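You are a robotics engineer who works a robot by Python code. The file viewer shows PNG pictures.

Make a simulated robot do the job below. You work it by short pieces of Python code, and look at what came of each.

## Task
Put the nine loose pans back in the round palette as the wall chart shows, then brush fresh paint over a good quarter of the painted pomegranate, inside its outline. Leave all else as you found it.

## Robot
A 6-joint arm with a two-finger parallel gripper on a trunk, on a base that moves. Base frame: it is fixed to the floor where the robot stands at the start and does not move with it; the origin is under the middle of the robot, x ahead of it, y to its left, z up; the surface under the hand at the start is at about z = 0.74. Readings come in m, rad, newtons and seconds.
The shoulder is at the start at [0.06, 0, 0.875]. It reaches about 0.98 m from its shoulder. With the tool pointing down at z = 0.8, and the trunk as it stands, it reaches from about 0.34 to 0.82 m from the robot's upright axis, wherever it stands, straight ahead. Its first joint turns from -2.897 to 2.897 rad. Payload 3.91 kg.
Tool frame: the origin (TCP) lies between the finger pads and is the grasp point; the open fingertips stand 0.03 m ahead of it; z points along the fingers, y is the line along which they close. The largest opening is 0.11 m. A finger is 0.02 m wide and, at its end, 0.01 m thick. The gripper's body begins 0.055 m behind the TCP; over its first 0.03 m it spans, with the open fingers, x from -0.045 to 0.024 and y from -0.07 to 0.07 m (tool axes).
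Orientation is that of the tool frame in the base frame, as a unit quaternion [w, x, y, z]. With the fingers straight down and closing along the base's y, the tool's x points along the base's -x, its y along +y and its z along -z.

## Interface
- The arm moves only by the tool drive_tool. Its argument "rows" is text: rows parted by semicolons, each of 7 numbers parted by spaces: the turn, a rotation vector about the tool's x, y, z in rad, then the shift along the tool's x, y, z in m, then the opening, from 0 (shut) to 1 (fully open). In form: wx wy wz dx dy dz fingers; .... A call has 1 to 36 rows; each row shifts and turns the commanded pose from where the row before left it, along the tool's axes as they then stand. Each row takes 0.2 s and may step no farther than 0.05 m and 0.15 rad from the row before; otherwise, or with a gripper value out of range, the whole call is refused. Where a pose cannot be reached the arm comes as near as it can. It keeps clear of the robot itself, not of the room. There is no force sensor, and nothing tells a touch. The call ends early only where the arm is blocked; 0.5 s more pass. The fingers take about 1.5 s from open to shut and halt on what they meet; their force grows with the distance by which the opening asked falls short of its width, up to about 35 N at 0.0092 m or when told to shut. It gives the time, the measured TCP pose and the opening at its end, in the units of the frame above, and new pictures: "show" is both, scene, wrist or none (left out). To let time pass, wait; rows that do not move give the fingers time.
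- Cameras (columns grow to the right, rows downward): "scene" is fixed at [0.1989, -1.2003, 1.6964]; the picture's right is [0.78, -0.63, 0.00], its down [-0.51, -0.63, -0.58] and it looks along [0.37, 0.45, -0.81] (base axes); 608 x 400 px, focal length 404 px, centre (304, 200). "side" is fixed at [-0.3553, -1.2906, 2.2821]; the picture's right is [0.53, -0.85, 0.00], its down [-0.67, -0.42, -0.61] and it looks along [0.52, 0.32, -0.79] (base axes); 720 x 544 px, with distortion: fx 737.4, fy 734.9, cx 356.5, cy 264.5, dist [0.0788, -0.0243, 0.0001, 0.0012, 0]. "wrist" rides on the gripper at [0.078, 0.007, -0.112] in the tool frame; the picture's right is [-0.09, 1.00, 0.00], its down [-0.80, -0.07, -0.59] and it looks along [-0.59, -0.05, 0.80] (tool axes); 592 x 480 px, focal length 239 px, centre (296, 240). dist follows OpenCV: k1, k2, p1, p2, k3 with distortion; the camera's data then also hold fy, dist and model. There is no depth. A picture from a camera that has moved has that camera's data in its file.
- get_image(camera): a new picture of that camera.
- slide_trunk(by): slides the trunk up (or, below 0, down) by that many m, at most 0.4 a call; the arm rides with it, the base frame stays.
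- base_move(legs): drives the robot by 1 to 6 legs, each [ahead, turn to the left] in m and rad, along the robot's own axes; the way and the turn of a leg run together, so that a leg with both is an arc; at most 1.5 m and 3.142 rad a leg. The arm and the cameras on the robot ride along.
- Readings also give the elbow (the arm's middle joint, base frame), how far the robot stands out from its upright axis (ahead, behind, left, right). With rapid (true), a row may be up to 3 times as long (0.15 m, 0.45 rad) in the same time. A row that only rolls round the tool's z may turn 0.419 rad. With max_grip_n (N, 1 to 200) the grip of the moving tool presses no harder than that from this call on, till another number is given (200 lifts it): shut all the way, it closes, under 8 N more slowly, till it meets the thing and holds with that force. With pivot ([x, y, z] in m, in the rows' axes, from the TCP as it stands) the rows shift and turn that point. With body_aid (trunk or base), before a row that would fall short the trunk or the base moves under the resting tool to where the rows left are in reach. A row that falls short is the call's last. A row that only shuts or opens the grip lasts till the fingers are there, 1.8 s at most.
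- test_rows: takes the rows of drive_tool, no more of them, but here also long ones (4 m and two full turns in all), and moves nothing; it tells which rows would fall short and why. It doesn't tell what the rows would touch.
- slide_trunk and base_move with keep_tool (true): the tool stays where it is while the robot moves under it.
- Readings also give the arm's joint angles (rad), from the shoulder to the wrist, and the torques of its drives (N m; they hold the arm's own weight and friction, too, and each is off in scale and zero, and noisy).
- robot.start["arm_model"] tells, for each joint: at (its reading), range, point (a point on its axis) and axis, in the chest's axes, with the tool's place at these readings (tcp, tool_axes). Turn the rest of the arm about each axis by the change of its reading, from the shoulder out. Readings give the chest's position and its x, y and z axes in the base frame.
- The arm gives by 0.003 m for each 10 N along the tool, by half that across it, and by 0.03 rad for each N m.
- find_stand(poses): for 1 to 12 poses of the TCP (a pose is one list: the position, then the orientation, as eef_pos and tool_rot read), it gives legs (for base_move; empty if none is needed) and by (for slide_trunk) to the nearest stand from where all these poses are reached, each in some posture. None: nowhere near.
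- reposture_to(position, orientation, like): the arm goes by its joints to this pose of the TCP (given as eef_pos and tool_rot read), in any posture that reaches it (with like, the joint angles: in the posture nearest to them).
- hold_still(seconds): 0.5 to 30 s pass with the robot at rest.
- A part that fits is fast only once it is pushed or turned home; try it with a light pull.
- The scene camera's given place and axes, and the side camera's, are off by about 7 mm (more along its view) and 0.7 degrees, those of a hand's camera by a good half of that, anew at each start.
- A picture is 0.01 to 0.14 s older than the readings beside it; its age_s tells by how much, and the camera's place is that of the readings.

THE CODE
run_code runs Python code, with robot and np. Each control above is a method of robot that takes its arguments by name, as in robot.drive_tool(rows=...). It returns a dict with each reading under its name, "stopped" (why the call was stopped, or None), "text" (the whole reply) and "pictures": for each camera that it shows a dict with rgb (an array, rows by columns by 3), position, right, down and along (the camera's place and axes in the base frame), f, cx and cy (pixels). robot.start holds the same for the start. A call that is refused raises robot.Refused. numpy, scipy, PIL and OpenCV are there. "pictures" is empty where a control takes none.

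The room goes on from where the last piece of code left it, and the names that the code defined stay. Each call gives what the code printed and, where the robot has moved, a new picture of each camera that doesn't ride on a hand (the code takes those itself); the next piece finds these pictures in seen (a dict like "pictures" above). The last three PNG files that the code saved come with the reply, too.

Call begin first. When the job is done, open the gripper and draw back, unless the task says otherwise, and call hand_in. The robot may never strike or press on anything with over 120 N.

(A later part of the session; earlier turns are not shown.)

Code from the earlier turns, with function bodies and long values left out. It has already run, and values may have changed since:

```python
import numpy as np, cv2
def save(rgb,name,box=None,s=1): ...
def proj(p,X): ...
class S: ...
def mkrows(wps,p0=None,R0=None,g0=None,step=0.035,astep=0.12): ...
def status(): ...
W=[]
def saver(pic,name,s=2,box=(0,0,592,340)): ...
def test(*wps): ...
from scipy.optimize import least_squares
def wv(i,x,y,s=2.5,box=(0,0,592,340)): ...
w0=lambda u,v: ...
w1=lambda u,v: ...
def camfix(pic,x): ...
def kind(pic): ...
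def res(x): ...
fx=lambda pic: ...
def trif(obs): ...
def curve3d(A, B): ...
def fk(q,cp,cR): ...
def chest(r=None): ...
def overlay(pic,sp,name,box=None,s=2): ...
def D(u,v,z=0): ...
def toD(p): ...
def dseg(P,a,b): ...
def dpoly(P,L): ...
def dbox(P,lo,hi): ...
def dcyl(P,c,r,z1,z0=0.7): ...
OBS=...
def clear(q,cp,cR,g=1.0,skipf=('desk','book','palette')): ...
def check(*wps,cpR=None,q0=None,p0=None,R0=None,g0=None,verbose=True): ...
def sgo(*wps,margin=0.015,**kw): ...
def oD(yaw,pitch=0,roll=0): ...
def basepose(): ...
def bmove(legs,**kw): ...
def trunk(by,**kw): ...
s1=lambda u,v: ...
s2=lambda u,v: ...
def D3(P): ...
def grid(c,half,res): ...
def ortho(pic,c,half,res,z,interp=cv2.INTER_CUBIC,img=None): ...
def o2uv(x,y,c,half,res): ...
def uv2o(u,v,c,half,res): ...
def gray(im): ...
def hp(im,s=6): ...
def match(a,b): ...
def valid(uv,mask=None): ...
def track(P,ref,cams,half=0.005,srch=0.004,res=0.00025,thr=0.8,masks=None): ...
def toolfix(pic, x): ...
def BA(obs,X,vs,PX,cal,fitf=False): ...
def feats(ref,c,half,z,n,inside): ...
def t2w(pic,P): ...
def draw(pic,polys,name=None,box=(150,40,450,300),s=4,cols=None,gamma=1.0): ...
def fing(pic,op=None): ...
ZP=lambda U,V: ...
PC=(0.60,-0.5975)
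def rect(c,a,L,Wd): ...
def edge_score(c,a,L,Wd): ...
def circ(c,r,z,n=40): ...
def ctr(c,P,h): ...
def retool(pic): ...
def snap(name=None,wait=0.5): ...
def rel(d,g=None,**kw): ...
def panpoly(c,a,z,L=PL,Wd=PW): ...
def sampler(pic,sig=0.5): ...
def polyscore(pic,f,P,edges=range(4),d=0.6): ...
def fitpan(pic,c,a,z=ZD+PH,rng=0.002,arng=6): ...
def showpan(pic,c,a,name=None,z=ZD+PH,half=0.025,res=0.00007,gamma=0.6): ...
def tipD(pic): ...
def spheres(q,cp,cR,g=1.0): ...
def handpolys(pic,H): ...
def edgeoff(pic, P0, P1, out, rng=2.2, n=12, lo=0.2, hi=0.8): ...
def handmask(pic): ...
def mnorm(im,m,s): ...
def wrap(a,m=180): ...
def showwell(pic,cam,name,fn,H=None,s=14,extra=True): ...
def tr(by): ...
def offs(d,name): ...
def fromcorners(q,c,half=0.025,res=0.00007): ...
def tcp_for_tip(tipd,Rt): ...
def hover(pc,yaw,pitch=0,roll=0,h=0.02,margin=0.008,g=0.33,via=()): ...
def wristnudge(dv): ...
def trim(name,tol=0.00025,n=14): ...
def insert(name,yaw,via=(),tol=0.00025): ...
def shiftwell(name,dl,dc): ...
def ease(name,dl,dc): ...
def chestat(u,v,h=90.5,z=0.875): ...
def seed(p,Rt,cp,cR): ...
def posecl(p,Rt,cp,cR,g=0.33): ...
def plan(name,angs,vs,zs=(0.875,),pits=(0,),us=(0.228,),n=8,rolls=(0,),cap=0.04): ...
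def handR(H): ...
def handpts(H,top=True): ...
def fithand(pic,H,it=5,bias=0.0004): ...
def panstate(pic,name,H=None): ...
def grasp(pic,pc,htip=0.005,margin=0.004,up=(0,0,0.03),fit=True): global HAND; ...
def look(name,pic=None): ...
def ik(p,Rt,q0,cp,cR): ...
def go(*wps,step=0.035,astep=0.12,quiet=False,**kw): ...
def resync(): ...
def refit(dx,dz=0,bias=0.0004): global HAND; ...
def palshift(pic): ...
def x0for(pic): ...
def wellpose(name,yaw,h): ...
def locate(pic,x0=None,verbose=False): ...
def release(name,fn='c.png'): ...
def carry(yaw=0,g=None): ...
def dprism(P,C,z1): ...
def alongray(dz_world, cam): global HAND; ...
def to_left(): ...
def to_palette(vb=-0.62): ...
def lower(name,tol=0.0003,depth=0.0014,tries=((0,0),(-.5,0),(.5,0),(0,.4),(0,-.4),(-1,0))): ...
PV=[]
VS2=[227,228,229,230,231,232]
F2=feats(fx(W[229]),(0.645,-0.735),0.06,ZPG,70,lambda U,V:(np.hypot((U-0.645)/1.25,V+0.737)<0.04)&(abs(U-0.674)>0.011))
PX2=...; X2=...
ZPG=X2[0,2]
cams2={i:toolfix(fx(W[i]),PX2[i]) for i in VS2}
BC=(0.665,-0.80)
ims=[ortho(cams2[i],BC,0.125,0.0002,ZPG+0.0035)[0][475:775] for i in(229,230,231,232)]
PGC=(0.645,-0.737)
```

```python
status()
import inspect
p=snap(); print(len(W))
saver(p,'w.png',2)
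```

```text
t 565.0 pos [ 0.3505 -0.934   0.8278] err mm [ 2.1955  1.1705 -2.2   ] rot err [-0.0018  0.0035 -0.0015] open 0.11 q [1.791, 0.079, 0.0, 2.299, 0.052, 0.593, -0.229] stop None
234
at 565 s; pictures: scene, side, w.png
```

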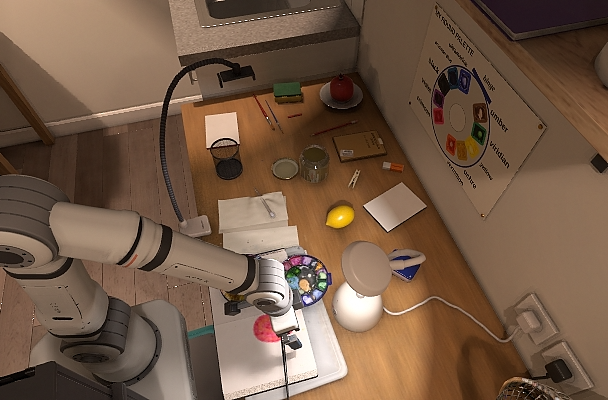

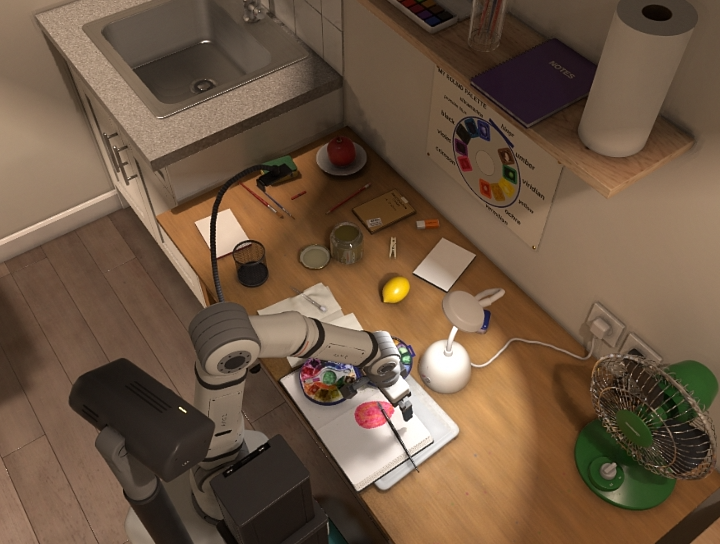

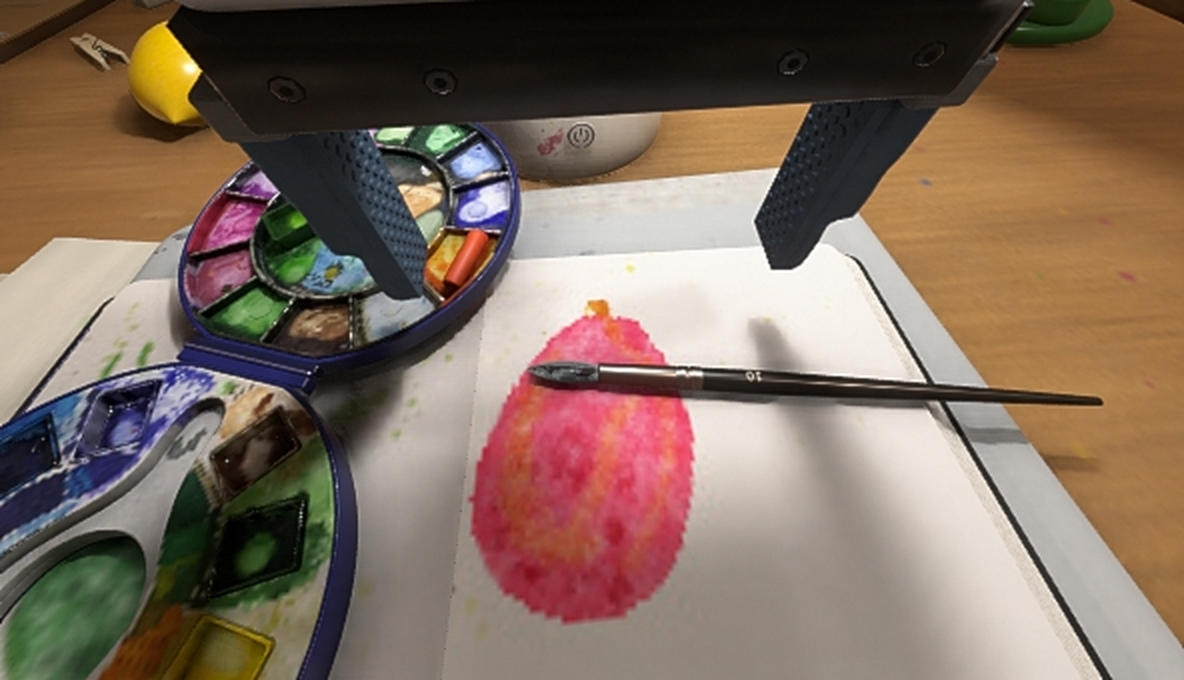

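```python
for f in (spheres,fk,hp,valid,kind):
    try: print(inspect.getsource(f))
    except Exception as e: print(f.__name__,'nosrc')
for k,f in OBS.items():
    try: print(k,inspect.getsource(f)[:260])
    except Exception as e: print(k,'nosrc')
print(cams2.keys())
for i in range(225,234): print(i,np.round(toD(W[i]['tp']),4), W[i]['open'])
```

```text
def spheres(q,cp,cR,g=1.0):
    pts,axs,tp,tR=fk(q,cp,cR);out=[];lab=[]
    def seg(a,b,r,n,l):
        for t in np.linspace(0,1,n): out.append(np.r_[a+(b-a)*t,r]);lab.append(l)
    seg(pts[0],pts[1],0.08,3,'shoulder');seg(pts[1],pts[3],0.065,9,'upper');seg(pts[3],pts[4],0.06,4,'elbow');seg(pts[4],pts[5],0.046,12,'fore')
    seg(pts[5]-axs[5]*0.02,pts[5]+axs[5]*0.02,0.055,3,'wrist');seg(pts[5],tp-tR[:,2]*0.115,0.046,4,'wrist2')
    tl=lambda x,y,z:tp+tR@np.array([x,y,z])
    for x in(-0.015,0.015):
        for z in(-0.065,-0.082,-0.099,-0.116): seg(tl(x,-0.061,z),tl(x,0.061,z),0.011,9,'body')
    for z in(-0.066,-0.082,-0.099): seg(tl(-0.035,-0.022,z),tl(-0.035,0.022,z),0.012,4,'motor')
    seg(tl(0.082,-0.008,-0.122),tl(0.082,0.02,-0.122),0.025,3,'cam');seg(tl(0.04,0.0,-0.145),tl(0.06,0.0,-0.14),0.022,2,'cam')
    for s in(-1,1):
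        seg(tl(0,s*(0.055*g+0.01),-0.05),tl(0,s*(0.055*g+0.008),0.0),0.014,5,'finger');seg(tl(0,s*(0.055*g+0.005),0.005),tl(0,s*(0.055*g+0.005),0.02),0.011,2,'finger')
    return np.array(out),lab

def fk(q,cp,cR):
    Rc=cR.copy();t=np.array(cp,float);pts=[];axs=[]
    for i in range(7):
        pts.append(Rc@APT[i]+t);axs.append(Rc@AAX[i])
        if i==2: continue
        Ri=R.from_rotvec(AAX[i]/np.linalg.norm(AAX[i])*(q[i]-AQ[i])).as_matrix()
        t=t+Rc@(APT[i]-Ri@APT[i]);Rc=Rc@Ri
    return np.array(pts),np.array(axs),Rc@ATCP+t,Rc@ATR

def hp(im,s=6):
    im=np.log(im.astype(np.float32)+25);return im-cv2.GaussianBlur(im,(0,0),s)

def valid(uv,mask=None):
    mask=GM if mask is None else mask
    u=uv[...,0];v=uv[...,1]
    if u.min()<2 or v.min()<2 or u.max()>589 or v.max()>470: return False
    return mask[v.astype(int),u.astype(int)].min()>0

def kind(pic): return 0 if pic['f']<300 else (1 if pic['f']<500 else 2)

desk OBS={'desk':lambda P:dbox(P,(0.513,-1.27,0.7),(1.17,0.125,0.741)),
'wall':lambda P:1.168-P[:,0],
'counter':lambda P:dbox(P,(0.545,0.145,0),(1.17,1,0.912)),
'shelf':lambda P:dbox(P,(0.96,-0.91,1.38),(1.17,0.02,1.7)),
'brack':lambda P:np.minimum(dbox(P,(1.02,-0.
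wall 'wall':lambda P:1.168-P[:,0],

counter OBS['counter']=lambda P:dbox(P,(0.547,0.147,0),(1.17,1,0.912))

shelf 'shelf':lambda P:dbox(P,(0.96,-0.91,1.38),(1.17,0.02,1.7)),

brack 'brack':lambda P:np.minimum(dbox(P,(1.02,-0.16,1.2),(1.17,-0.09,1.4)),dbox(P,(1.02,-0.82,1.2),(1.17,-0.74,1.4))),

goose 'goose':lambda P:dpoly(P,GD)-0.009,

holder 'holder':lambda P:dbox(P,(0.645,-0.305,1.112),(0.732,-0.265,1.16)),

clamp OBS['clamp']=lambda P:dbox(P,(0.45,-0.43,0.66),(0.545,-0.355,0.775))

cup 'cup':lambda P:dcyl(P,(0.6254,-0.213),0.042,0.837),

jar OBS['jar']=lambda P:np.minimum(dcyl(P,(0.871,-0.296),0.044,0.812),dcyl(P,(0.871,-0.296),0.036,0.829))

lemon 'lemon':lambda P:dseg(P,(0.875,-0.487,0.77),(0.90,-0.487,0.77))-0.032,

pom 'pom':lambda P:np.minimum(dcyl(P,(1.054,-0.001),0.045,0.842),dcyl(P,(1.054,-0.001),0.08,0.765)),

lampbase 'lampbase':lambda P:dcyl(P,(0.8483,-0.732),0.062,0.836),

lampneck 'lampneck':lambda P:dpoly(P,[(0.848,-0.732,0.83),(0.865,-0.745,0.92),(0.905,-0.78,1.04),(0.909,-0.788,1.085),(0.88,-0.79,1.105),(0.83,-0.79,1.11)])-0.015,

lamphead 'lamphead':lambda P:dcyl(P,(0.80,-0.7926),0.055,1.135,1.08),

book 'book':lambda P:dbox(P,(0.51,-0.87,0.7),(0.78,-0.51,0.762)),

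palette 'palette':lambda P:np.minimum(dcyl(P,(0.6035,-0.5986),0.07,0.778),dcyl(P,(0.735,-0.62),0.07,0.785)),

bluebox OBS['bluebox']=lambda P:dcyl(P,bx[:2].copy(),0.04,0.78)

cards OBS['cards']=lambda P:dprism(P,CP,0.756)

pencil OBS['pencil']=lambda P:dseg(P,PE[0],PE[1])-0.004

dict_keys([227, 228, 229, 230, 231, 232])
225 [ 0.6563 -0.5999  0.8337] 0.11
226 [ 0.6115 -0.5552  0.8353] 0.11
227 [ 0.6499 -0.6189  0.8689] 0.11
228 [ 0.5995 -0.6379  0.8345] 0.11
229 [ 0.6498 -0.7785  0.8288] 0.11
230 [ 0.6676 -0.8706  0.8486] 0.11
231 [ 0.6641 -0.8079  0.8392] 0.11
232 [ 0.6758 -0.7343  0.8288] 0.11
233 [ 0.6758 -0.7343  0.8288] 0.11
at 565 s; pictures: none, as the robot has not moved
```

```python
wps=[(D(0.66,-0.66,0.86),oD(10,10),0.6),(D(0.72,-0.50,0.90),oD(35,15)),(D(0.835,-0.335,0.905),oD(45,15))]
check(*wps)
print(test(*wps))
```

```text
clear [(0.02, 'holder', 'wrist'), (0.05, 'jar', 'finger'), (0.073, 'lamphead', 'wrist'), (0.077, 'goose', 'wrist')] ikerr 0.0000 maxdq 0.07 qend [ 1.07  0.5   0.    1.46  0.08  0.93 -0.3 ]
every row is in reach
at 565 s; pictures: scene, side
```

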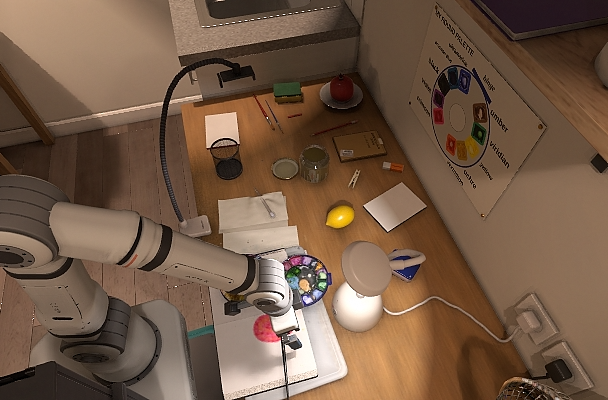

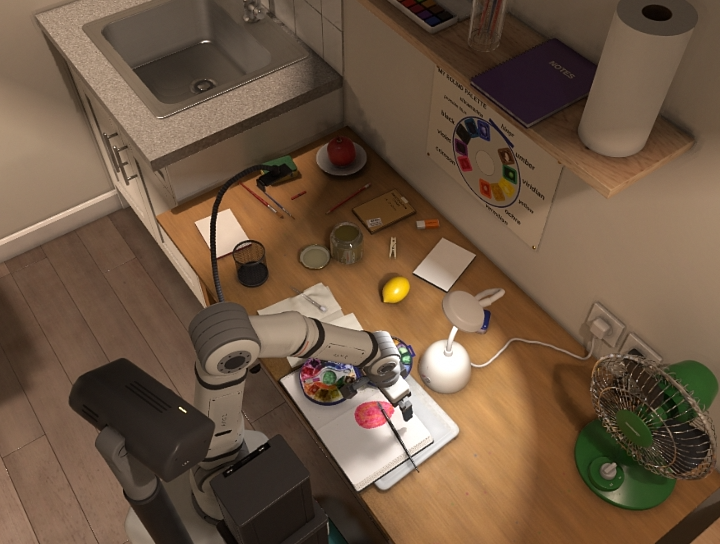

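```python
wps=[(D(0.68,-0.64,0.85),oD(20,20),0.9),(D(0.75,-0.50,0.87),oD(45,35)),(D(0.815,-0.36,0.86),oD(50,35))]
sgo(*wps,margin=0.025)
p=snap(); saver(p,'a.png',2.5)
sgo((D(0.885,-0.285,0.885),oD(52,30)),margin=0.025)
p=snap(); saver(p,'b.png',2.5)
print(len(W))
```

```text
clear [(0.045, 'jar', 'finger'), (0.052, 'lemon', 'finger'), (0.072, 'lampbase', 'finger'), (0.078, 'lamphead', 'wrist')] ikerr 0.0001 maxdq 0.11 qend [ 1.15  0.38  0.    1.87  0.66  0.39 -0.97]
t 568.7 pos [ 0.6213 -0.6402  0.8594] err mm [ 2.0135  0.36   -0.6   ] rot err [0.0013 0.0042 0.0037] open 0.0985 q [1.147, 0.389, 0.0, 1.864, 0.653, 0.396, -0.963] stop None
clear [(0.024, 'jar', 'finger'), (0.047, 'holder', 'wrist'), (0.093, 'lemon', 'finger'), (0.099, 'goose', 'fore')] ikerr 0.0001 maxdq 0.09 qend [ 1.08  0.6   0.    1.41  0.31  0.67 -0.59]
Traceback (most recent call last):
  File "code91", line 4, in <module>
    sgo((D(0.885,-0.285,0.885),oD(52,30)),margin=0.025)
    ~~~^^^^^^^^^^^^^^^^^^^^^^^^^^^^^^^^^^^^^^^^^^^^^^^^
  File "code8", line 48, in sgo
    if d<margin or e>0.002 or dq>0.45: raise RuntimeError('unsafe')
                                       ^^^^^^^^^^^^^^^^^^^^^^^^^^^^
RuntimeError: unsafe
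at 569 s; pictures: scene, side, a.png
```

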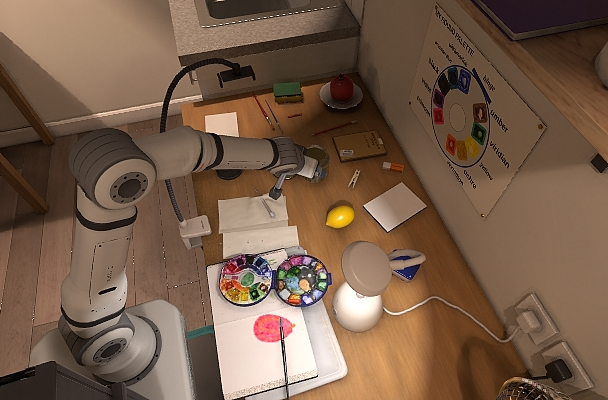

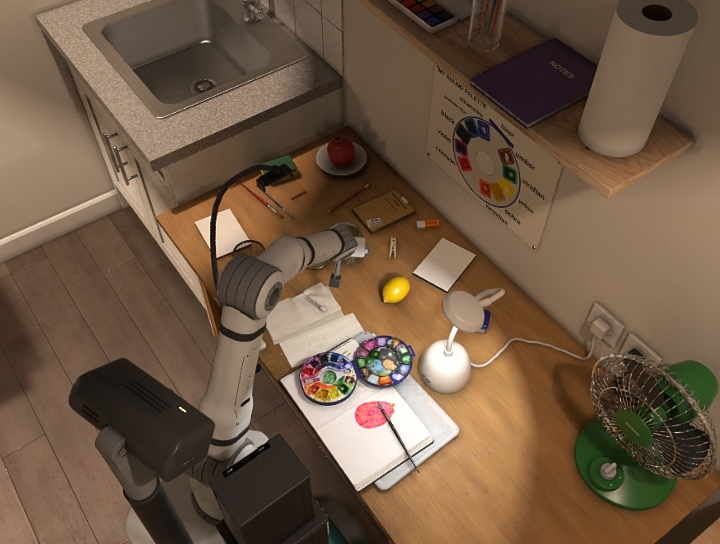

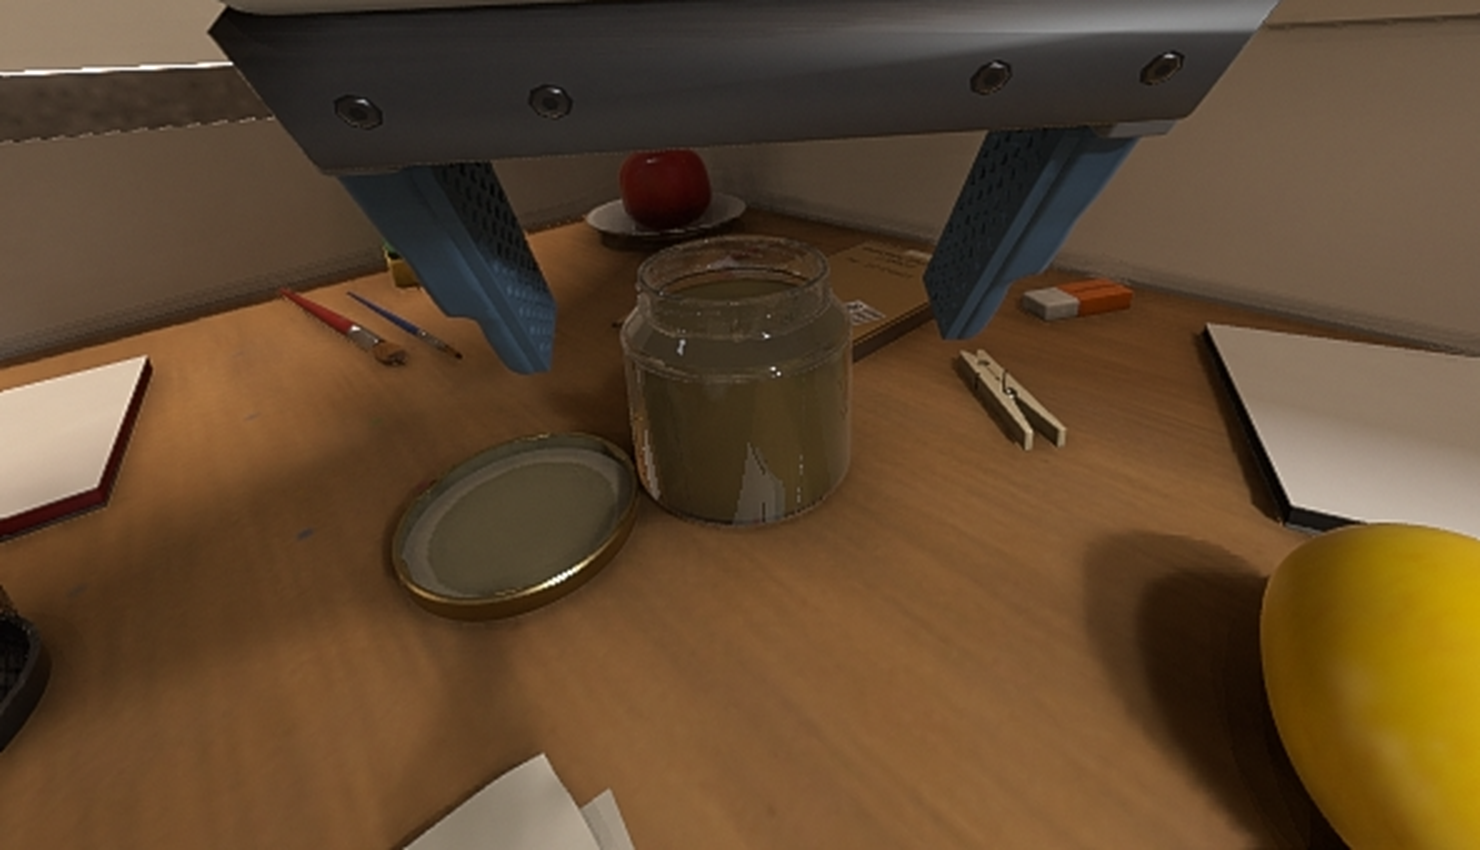

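```python
sgo((D(0.84,-0.335,0.885),oD(52,33)),(D(0.885,-0.285,0.892),oD(52,30)),margin=0.025)
p=snap(); print(len(W))
def ring(c,r,z,n=60):
    a=np.linspace(0,2*np.pi,n,endpoint=False);return np.array([D(c[0]+r*np.cos(t),c[1]+r*np.sin(t),z) for t in a])
JC=(0.871,-0.296)
ims=[]
for i,box in((-2,(230,110,370,260)),(-1,(210,70,390,263))):
    s=900/(box[3]-box[1])
    ims.append(draw(fx(W[i]),[ring(JC,0.035,0.827),ring(JC,0.042,0.80),ring(JC,0.044,0.744)],None,box,s,[(0,255,0),(0,255,255),(255,0,0)],0.6)[:899])
save(np.hstack(ims),'a.png')
ims=[]
for i,box in((-2,(230,110,370,260)),(-1,(210,70,390,263))):
    s=900/(box[3]-box[1])
    ims.append(draw(fx(W[i]),[],None,box,s,None,0.6)[:899])
save(np.hstack(ims),'b.png')
```

```text
clear [(0.035, 'jar', 'finger'), (0.044, 'holder', 'wrist'), (0.094, 'lemon', 'finger'), (0.098, 'goose', 'fore')] ikerr 0.0000 maxdq 0.08 qend [ 1.08  0.59  0.    1.4   0.31  0.68 -0.58]
t 570.4 pos [ 0.7131 -0.5942  0.8899] err mm [ 0.7125  3.2635 -2.1   ] rot err [-0.0018 -0.0025  0.0037] open 0.0985 q [1.079, 0.597, 0.0, 1.396, 0.302, 0.681, -0.578] stop None
236
at 571 s; pictures: scene, side, a.png, b.png
```

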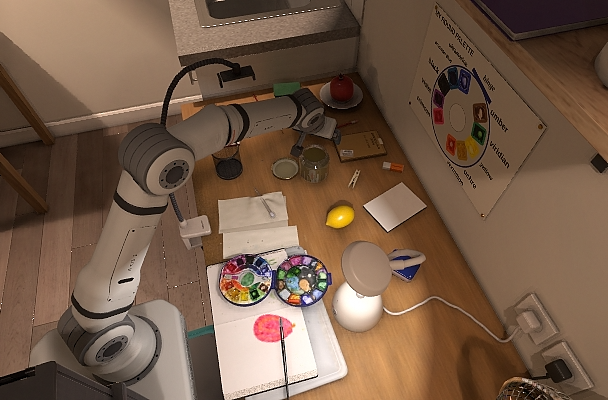

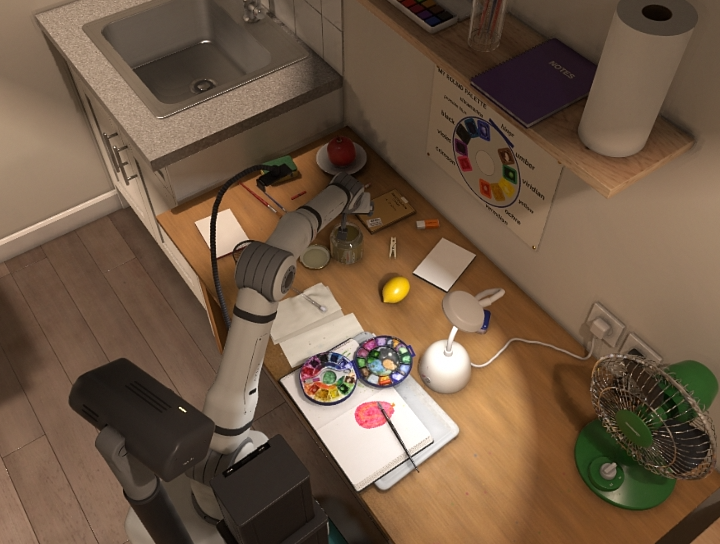

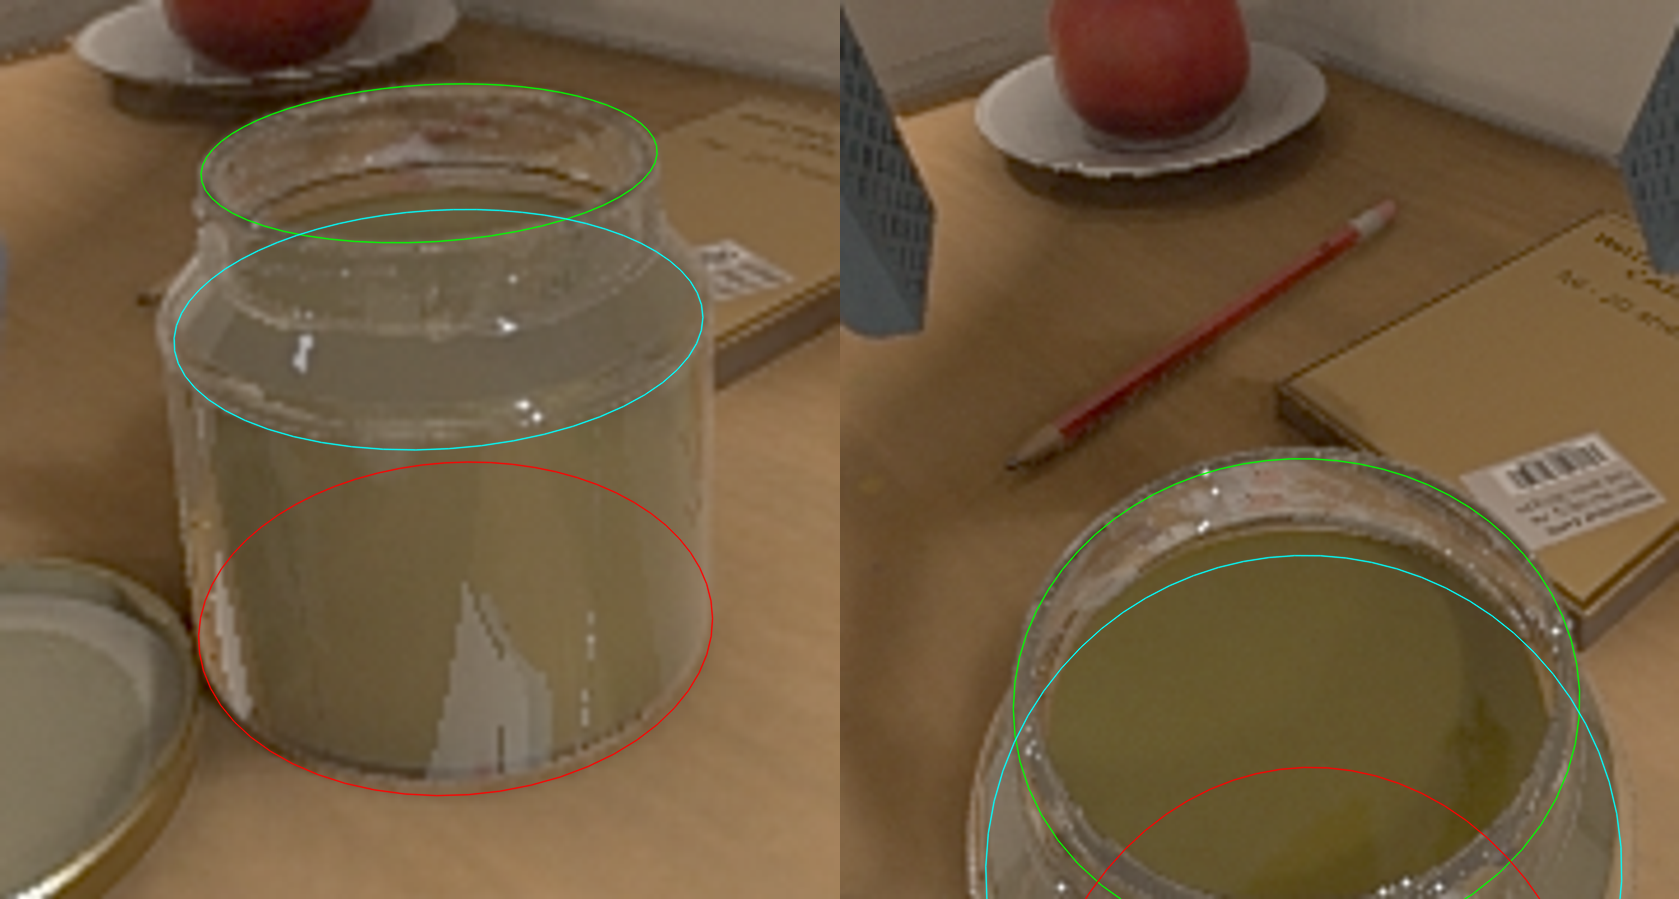

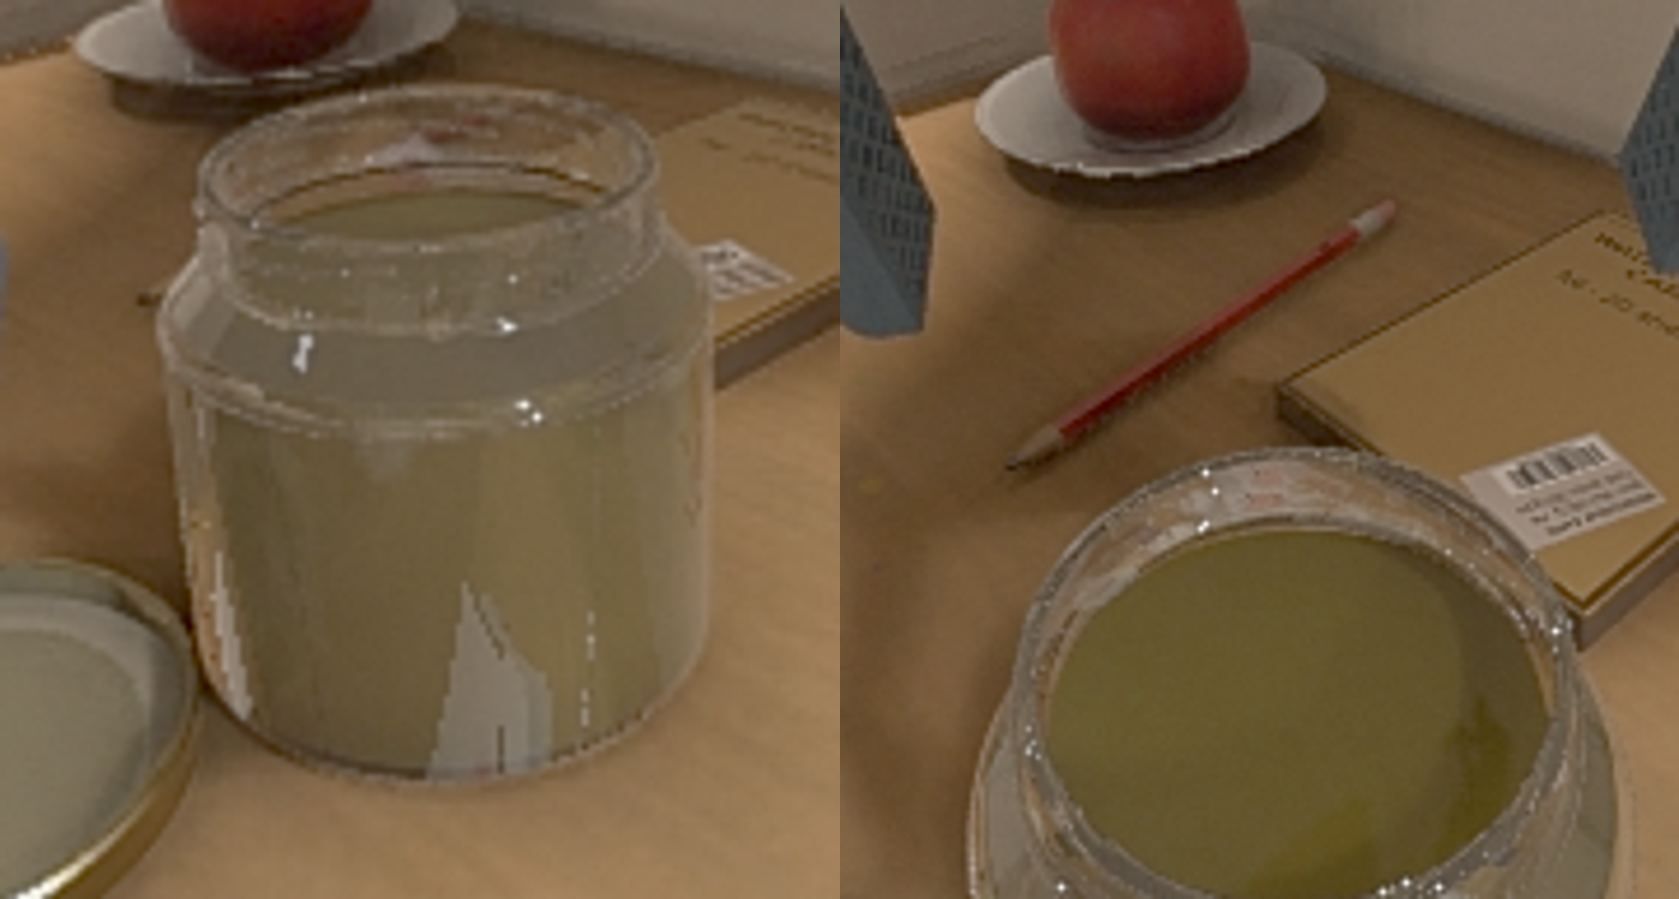

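```python
BT=np.array([0.088,0,0.026]); BA=np.array([1.,0,0]); S.brush=False
_spheres0=spheres if '_spheres0' not in globals() else _spheres0
def spheres(q,cp,cR,g=1.0):
    sp,lab=_spheres0(q,cp,cR,g)
    if S.brush:
        _,_,tp,tR=fk(q,cp,cR);ex=[];lab=list(lab)
        for s in np.linspace(0.095,0.205,12): ex.append(np.r_[tp+tR@(BT-BA*s),0.004]);lab.append('btail')
        sp=np.vstack([sp,ex])
    return sp,lab
def bp(u,v,z,yaw,pitch):
    Rt=oD(yaw,pitch);return (D(u,v,z)-Rt@BT,Rt)
cp,cR=chest()
S.brush=True
q0=np.array(S.last['joint angles'])
for name,t in (('jar',(0.868,-0.303,0.785)),('pan',(0.576,-0.5566,0.770)),('page',(0.638,-0.727,0.76)),('page-',(0.61,-0.74,0.76))):
    for yaw in (30,50,70,90,110):
        for pitch in (50,60):
            P_,R_=bp(*t,yaw,pitch);q=q0.copy()
            P1,R1=S.p,S.R
            try:
                rows,poses=mkrows([(P_,R_,0.07)],step=0.02,astep=0.08)
                for p_,Rr,g in poses: q,e=ik(p_,Rr,q,cp,cR)
                print(name,yaw,pitch,'e%.4f'%e,np.round(q,2),clear(q,cp,cR,0.07)[:3])
            except Exception as ex: print(ex)
S.brush=False
```

```text
jar 30 50 e0.0001 [ 1.03  0.55  0.    1.67 -0.7   0.06  0.73] [(0.018, 'jar', 'finger'), (0.066, 'holder', 'fore'), (0.099, 'cards', 'finger')]
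jar 30 60 e0.0512 [ 1.05  0.51  0.    1.81  2.86  0.22 -3.  ] [(0.023, 'jar', 'finger'), (0.094, 'holder', 'fore'), (0.1, 'desk', 'cam')]
jar 50 50 e0.0000 [ 1.1   0.57  0.    1.65  1.27  0.3  -1.51] [(0.018, 'jar', 'finger'), (0.086, 'holder', 'wrist'), (0.103, 'cards', 'finger')]
jar 50 60 e0.0001 [ 1.13  0.53  0.    1.79  2.06  0.39 -2.3 ] [(0.024, 'jar', 'finger'), (0.093, 'lemon', 'cam'), (0.098, 'desk', 'cam')]
jar 70 50 e0.0001 [ 1.16  0.62  0.    1.56  1.18  0.62 -1.67] [(0.018, 'jar', 'finger'), (0.087, 'lemon', 'cam'), (0.111, 'cards', 'finger')]
jar 70 60 e0.0000 [ 1.21  0.6   0.    1.67  1.56  0.69 -2.06] [(0.024, 'jar', 'finger'), (0.064, 'lemon', 'cam'), (0.098, 'desk', 'cam')]
jar 90 50 e0.0000 [ 1.2   0.7   0.    1.41  1.06  0.94 -1.79] [(0.018, 'jar', 'finger'), (0.08, 'lemon', 'cam'), (0.113, 'desk', 'btail')]
jar 90 60 e0.0000 [ 1.26  0.7   0.    1.49  1.28  1.01 -2.01] [(0.024, 'jar', 'finger'), (0.054, 'lemon', 'cam'), (0.098, 'desk', 'cam')]
jar 110 50 e0.0000 [ 1.22  0.8   0.    1.22  0.93  1.26 -1.9 ] [(0.018, 'jar', 'finger'), (0.08, 'lemon', 'cam'), (0.113, 'desk', 'btail')]
jar 110 60 e0.0000 [ 1.27  0.83  0.    1.24  1.09  1.34 -2.01] [(0.024, 'jar', 'finger'), (0.054, 'lemon', 'cam'), (0.098, 'desk', 'cam')]
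pan 30 50 e0.1391 [ 1.33 -0.28  0.    2.57  2.37  0.28 -2.56] [(0.136, 'book', 'shoulder'), (0.139, 'desk', 'shoulder'), (0.141, 'palette', 'cam')]
pan 30 60 e0.2152 [ 1.39 -0.4   0.    2.57  2.46  0.45 -2.68] [(0.136, 'book', 'shoulder'), (0.139, 'desk', 'shoulder'), (0.166, 'palette', 'shoulder')]
pan 50 50 e0.1024 [ 1.52 -0.19  0.    2.57  1.7   0.58 -2.31] [(0.117, 'palette', 'cam'), (0.133, 'book', 'cam'), (0.139, 'desk', 'shoulder')]
pan 50 60 e0.1513 [ 1.66 -0.21  0.    2.57  1.82  0.8  -2.52] [(0.128, 'palette', 'cam'), (0.136, 'book', 'shoulder'), (0.139, 'desk', 'shoulder')]
pan 70 50 e0.0460 [ 1.62 -0.08  0.    2.57  1.38  0.83 -2.37] [(0.086, 'palette', 'cam'), (0.102, 'book', 'cam'), (0.123, 'desk', 'btail')]
pan 70 60 e0.0712 [ 1.76 -0.03  0.    2.57  1.47  1.03 -2.58] [(0.078, 'palette', 'cam'), (0.093, 'book', 'cam'), (0.114, 'desk', 'cam')]
pan 90 50 e0.0000 [ 1.64  0.02  0.    2.54  1.11  1.02 -2.44] [(0.067, 'palette', 'cam'), (0.078, 'book', 'btail'), (0.091, 'clamp', 'finger')]
pan 90 60 e0.0000 [ 1.77  0.1   0.    2.55  1.17  1.19 -2.62] [(0.048, 'palette', 'cam'), (0.062, 'book', 'cam'), (0.083, 'desk', 'cam')]
pan 110 50 e0.0000 [ 1.61  0.11  0.    2.43  0.88  1.19 -2.53] [(0.067, 'palette', 'cam'), (0.075, 'goose', 'btail'), (0.077, 'book', 'btail')]
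pan 110 60 e0.0000 [ 1.71  0.2   0.    2.41  0.92  1.34 -2.65] [(0.046, 'palette', 'cam'), (0.062, 'book', 'cam'), (0.083, 'desk', 'cam')]
page 30 50 e0.0107 [ 2.07  0.02  0.    2.57  1.62  0.7  -2.41] [(0.053, 'palette', 'btail'), (0.073, 'book', 'btail'), (0.078, 'lampbase', 'btail')]
page 30 60 e0.0500 [ 2.19  0.06  0.    2.57  1.74  0.91 -2.64] [(0.071, 'book', 'cam'), (0.076, 'lampbase', 'finger'), (0.088, 'palette', 'btail')]
page 50 50 e0.0000 [ 2.12  0.1   0.    2.48  1.28  0.91 -2.42] [(0.046, 'palette', 'btail'), (0.067, 'book', 'btail'), (0.088, 'desk', 'btail')]
page 50 60 e0.0000 [ 2.24  0.16  0.    2.51  1.36  1.08 -2.6 ] [(0.052, 'book', 'cam'), (0.059, 'palette', 'btail'), (0.073, 'desk', 'cam')]
page 70 50 e0.0000 [ 2.12  0.19  0.    2.36  1.02  1.09 -2.47] [(0.048, 'palette', 'btail'), (0.067, 'book', 'btail'), (0.088, 'desk', 'btail')]
page 70 60 e0.0000 [ 2.22  0.26  0.    2.36  1.07  1.25 -2.61] [(0.052, 'book', 'cam'), (0.062, 'palette', 'btail'), (0.073, 'desk', 'cam')]
page 90 50 e0.0000 [ 2.09  0.26  0.    2.25  0.79  1.26 -2.56] [(0.051, 'palette', 'btail'), (0.067, 'book', 'btail'), (0.082, 'lamphead', 'wrist')]
page 90 60 e0.0000 [ 2.17  0.34  0.    2.21  0.84  1.41 -2.65] [(0.052, 'book', 'cam'), (0.063, 'palette', 'btail'), (0.073, 'desk', 'cam')]
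page 110 50 e0.0000 [ 2.03  0.32  0.    2.15  0.59  1.4  -2.67] [(0.051, 'palette', 'btail'), (0.058, 'lamphead', 'wrist'), (0.067, 'book', 'btail')]
page 110 60 e0.0000 [ 2.08  0.42  0.    2.08  0.62  1.55 -2.73] [(0.052, 'book', 'cam'), (0.062, 'palette', 'btail'), (0.073, 'desk', 'cam')]
page- 30 50 e0.0384 [ 2.17 -0.02  0.    2.57  1.54  0.75 -2.42] [(0.078, 'palette', 'btail'), (0.088, 'book', 'cam'), (0.091, 'lampbase', 'btail')]
page- 30 60 e0.0711 [ 2.3   0.02  0.    2.57  1.64  0.96 -2.63] [(0.081, 'book', 'cam'), (0.1, 'lampbase', 'finger'), (0.102, 'desk', 'cam')]
page- 50 50 e0.0000 [ 2.21  0.07  0.    2.52  1.22  0.95 -2.45] [(0.06, 'palette', 'btail'), (0.067, 'book', 'btail'), (0.088, 'desk', 'btail')]
page- 50 60 e0.0000 [ 2.33  0.14  0.    2.55  1.29  1.12 -2.63] [(0.052, 'book', 'cam'), (0.072, 'palette', 'btail'), (0.073, 'desk', 'cam')]
page- 70 50 e0.0000 [ 2.2   0.15  0.    2.41  0.97  1.12 -2.51] [(0.054, 'palette', 'btail'), (0.067, 'book', 'btail'), (0.088, 'desk', 'btail')]
page- 70 60 e0.0000 [ 2.3   0.23  0.    2.4   1.02  1.28 -2.64] [(0.052, 'book', 'cam'), (0.067, 'palette', 'btail'), (0.073, 'desk', 'cam')]
page- 90 50 e0.0000 [ 2.15  0.23  0.    2.3   0.75  1.27 -2.6 ] [(0.052, 'palette', 'btail'), (0.067, 'book', 'btail'), (0.088, 'desk', 'btail')]
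page- 90 60 e0.0000 [ 2.23  0.32  0.    2.26  0.79  1.42 -2.69] [(0.052, 'book', 'cam'), (0.065, 'palette', 'btail'), (0.073, 'desk', 'cam')]
page- 110 50 e0.0000 [ 2.09  0.29  0.    2.21  0.55  1.4  -2.72] [(0.053, 'palette', 'btail'), (0.067, 'book', 'btail'), (0.076, 'lamphead', 'wrist')]
page- 110 60 e0.0000 [ 2.14  0.39  0.    2.14  0.58  1.55 -2.77] [(0.052, 'book', 'cam'), (0.066, 'palette', 'btail'), (0.073, 'desk', 'cam')]
at 571 s; pictures: none, as the robot has not moved
```

```python
wps=[(D(0.84,-0.335,0.885),oD(52,33)),(D(0.72,-0.52,0.87),oD(20,15),0.3),(D(0.64,-0.66,0.845),oD(-40,0)),(D(0.64,-0.75,0.83),oD(-80,0)),(D(0.648,-0.797,0.825),oD(-98,0))]
sgo(*wps,margin=0.025)
p=snap(); saver(p,'a.png',2.5); print(len(W),toD(p['tp']))
```

```text
clear [(0.034, 'jar', 'finger'), (0.044, 'holder', 'wrist'), (0.049, 'lamphead', 'wrist'), (0.083, 'lemon', 'finger')] ikerr 0.0000 maxdq 0.08 qend [1.96 0.13 0.   2.23 0.   0.78 1.36]
t 576.7 pos [ 0.3003 -0.9817  0.8245] err mm [ 0.3672  0.7275 -0.5   ] rot err [-0.0025 -0.0037 -0.002 ] open 0.0332 q [1.955, 0.131, 0.0, 2.236, 0.003, 0.77, 1.356] stop None
237 [ 0.6485 -0.7967  0.8247]
at 577 s; pictures: scene, side, a.png
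```

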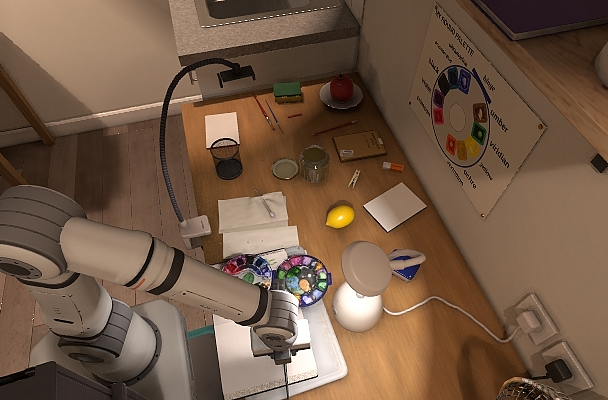

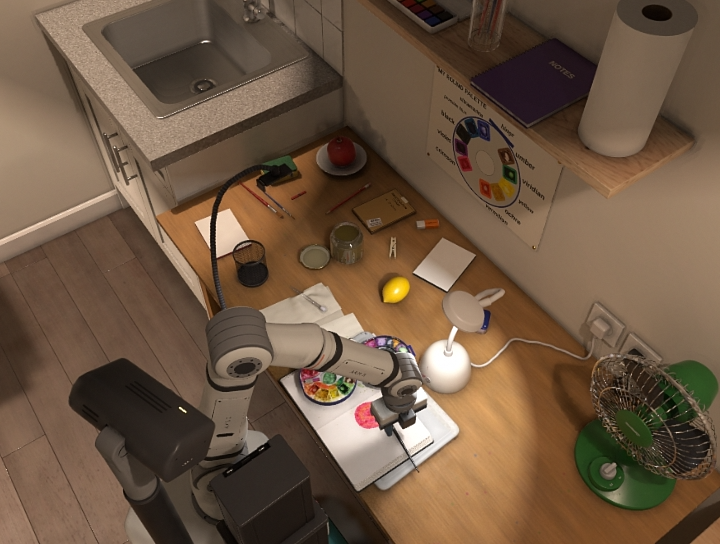

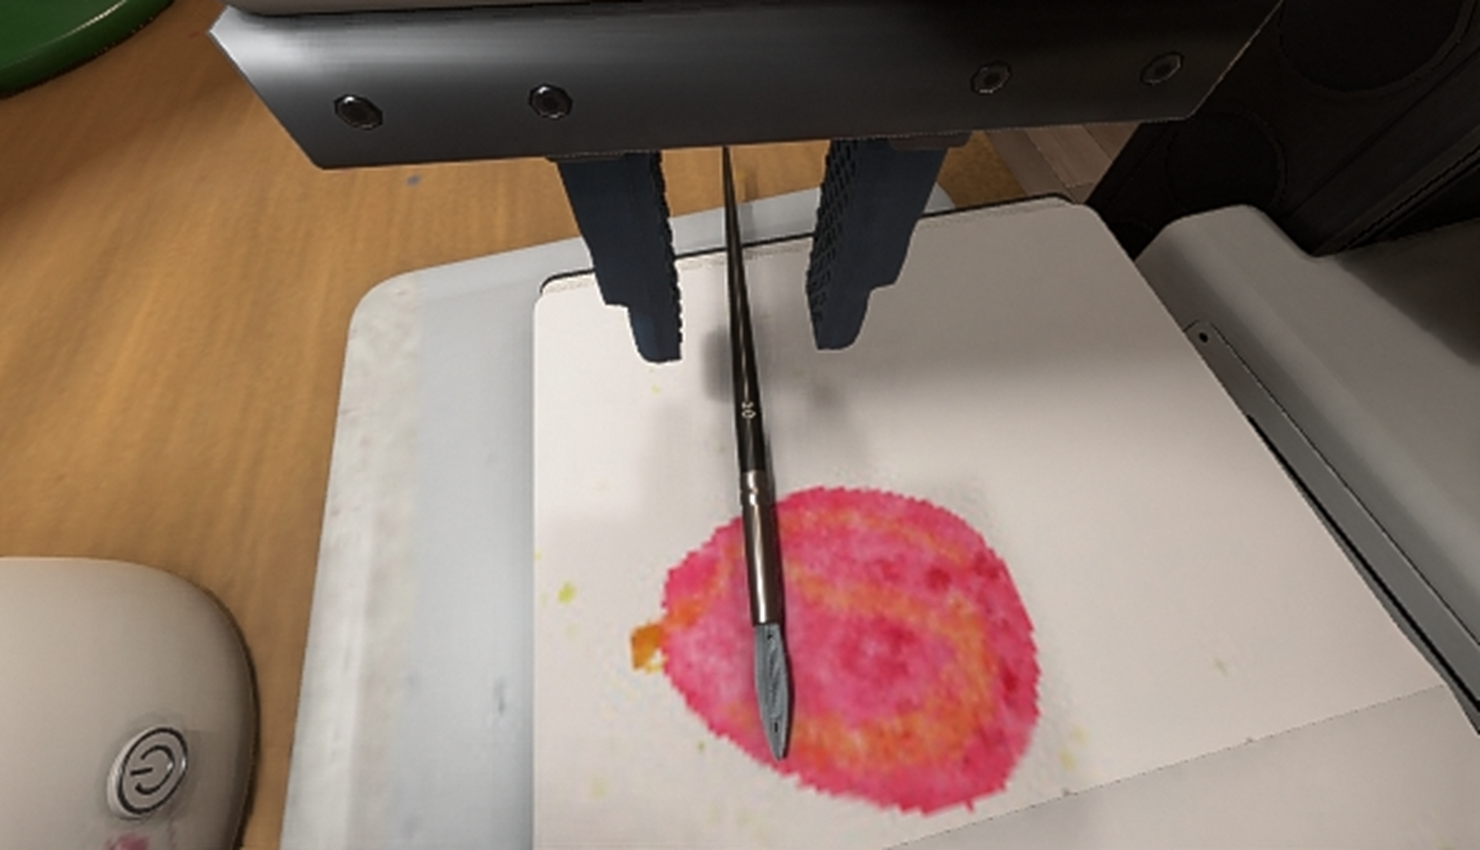

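```python
iA=len(W)-1
tr(-0.024); p=snap(); iB=len(W)-1; print(toD(p['tp']), S.last['joint torques'])
c=(0.65,-0.77);h=0.075;res=0.00016
oa,_=ortho(fx(W[iA]),c,h,res,0.765);ob,_=ortho(fx(W[iB]),c,h,res,0.765)
save(np.hstack([oa[:,:],ob[:,:]]),'a.png')
# page height by matching the painted area between the two views
def zfit(ca,cb,c,h,zs,res=0.0003):
    out=[]
    for z in zs:
        a=hp(ortho(ca,c,h,res,z)[0]);b=hp(ortho(cb,c,h,res,z)[0])
        out.append(np.corrcoef(a.ravel(),b.ravel())[0,1])
    return np.array(out)
zs=np.arange(0.752,0.772,0.0005)
for c_,h_ in(((0.61,-0.74),0.02),((0.635,-0.755),0.012),((0.68,-0.73),0.012),((0.65,-0.786),0.004),((0.657,-0.731),0.004)):
    s=zfit(fx(W[iA]),fx(W[iB]),c_,h_,zs,0.0002);print(c_,zs[s.argmax()],s.max())
saver(p,'b.png',2.5)
```

```text
[ 0.6493 -0.7971  0.8014] [-0.34, -11.98, 0.39, -7.21, 0.07, -0.03, 0.09]
(0.61, -0.74) 0.7544999999999997 0.849558868649432
(0.635, -0.755) 0.7644999999999986 0.790998241903674
(0.68, -0.73) 0.7719999999999978 0.8412340518980824
(0.65, -0.786) 0.7529999999999999 0.5788372405312989
(0.657, -0.731) 0.7529999999999999 0.5124648081662064
at 579 s; pictures: scene, side, a.png, b.png
```

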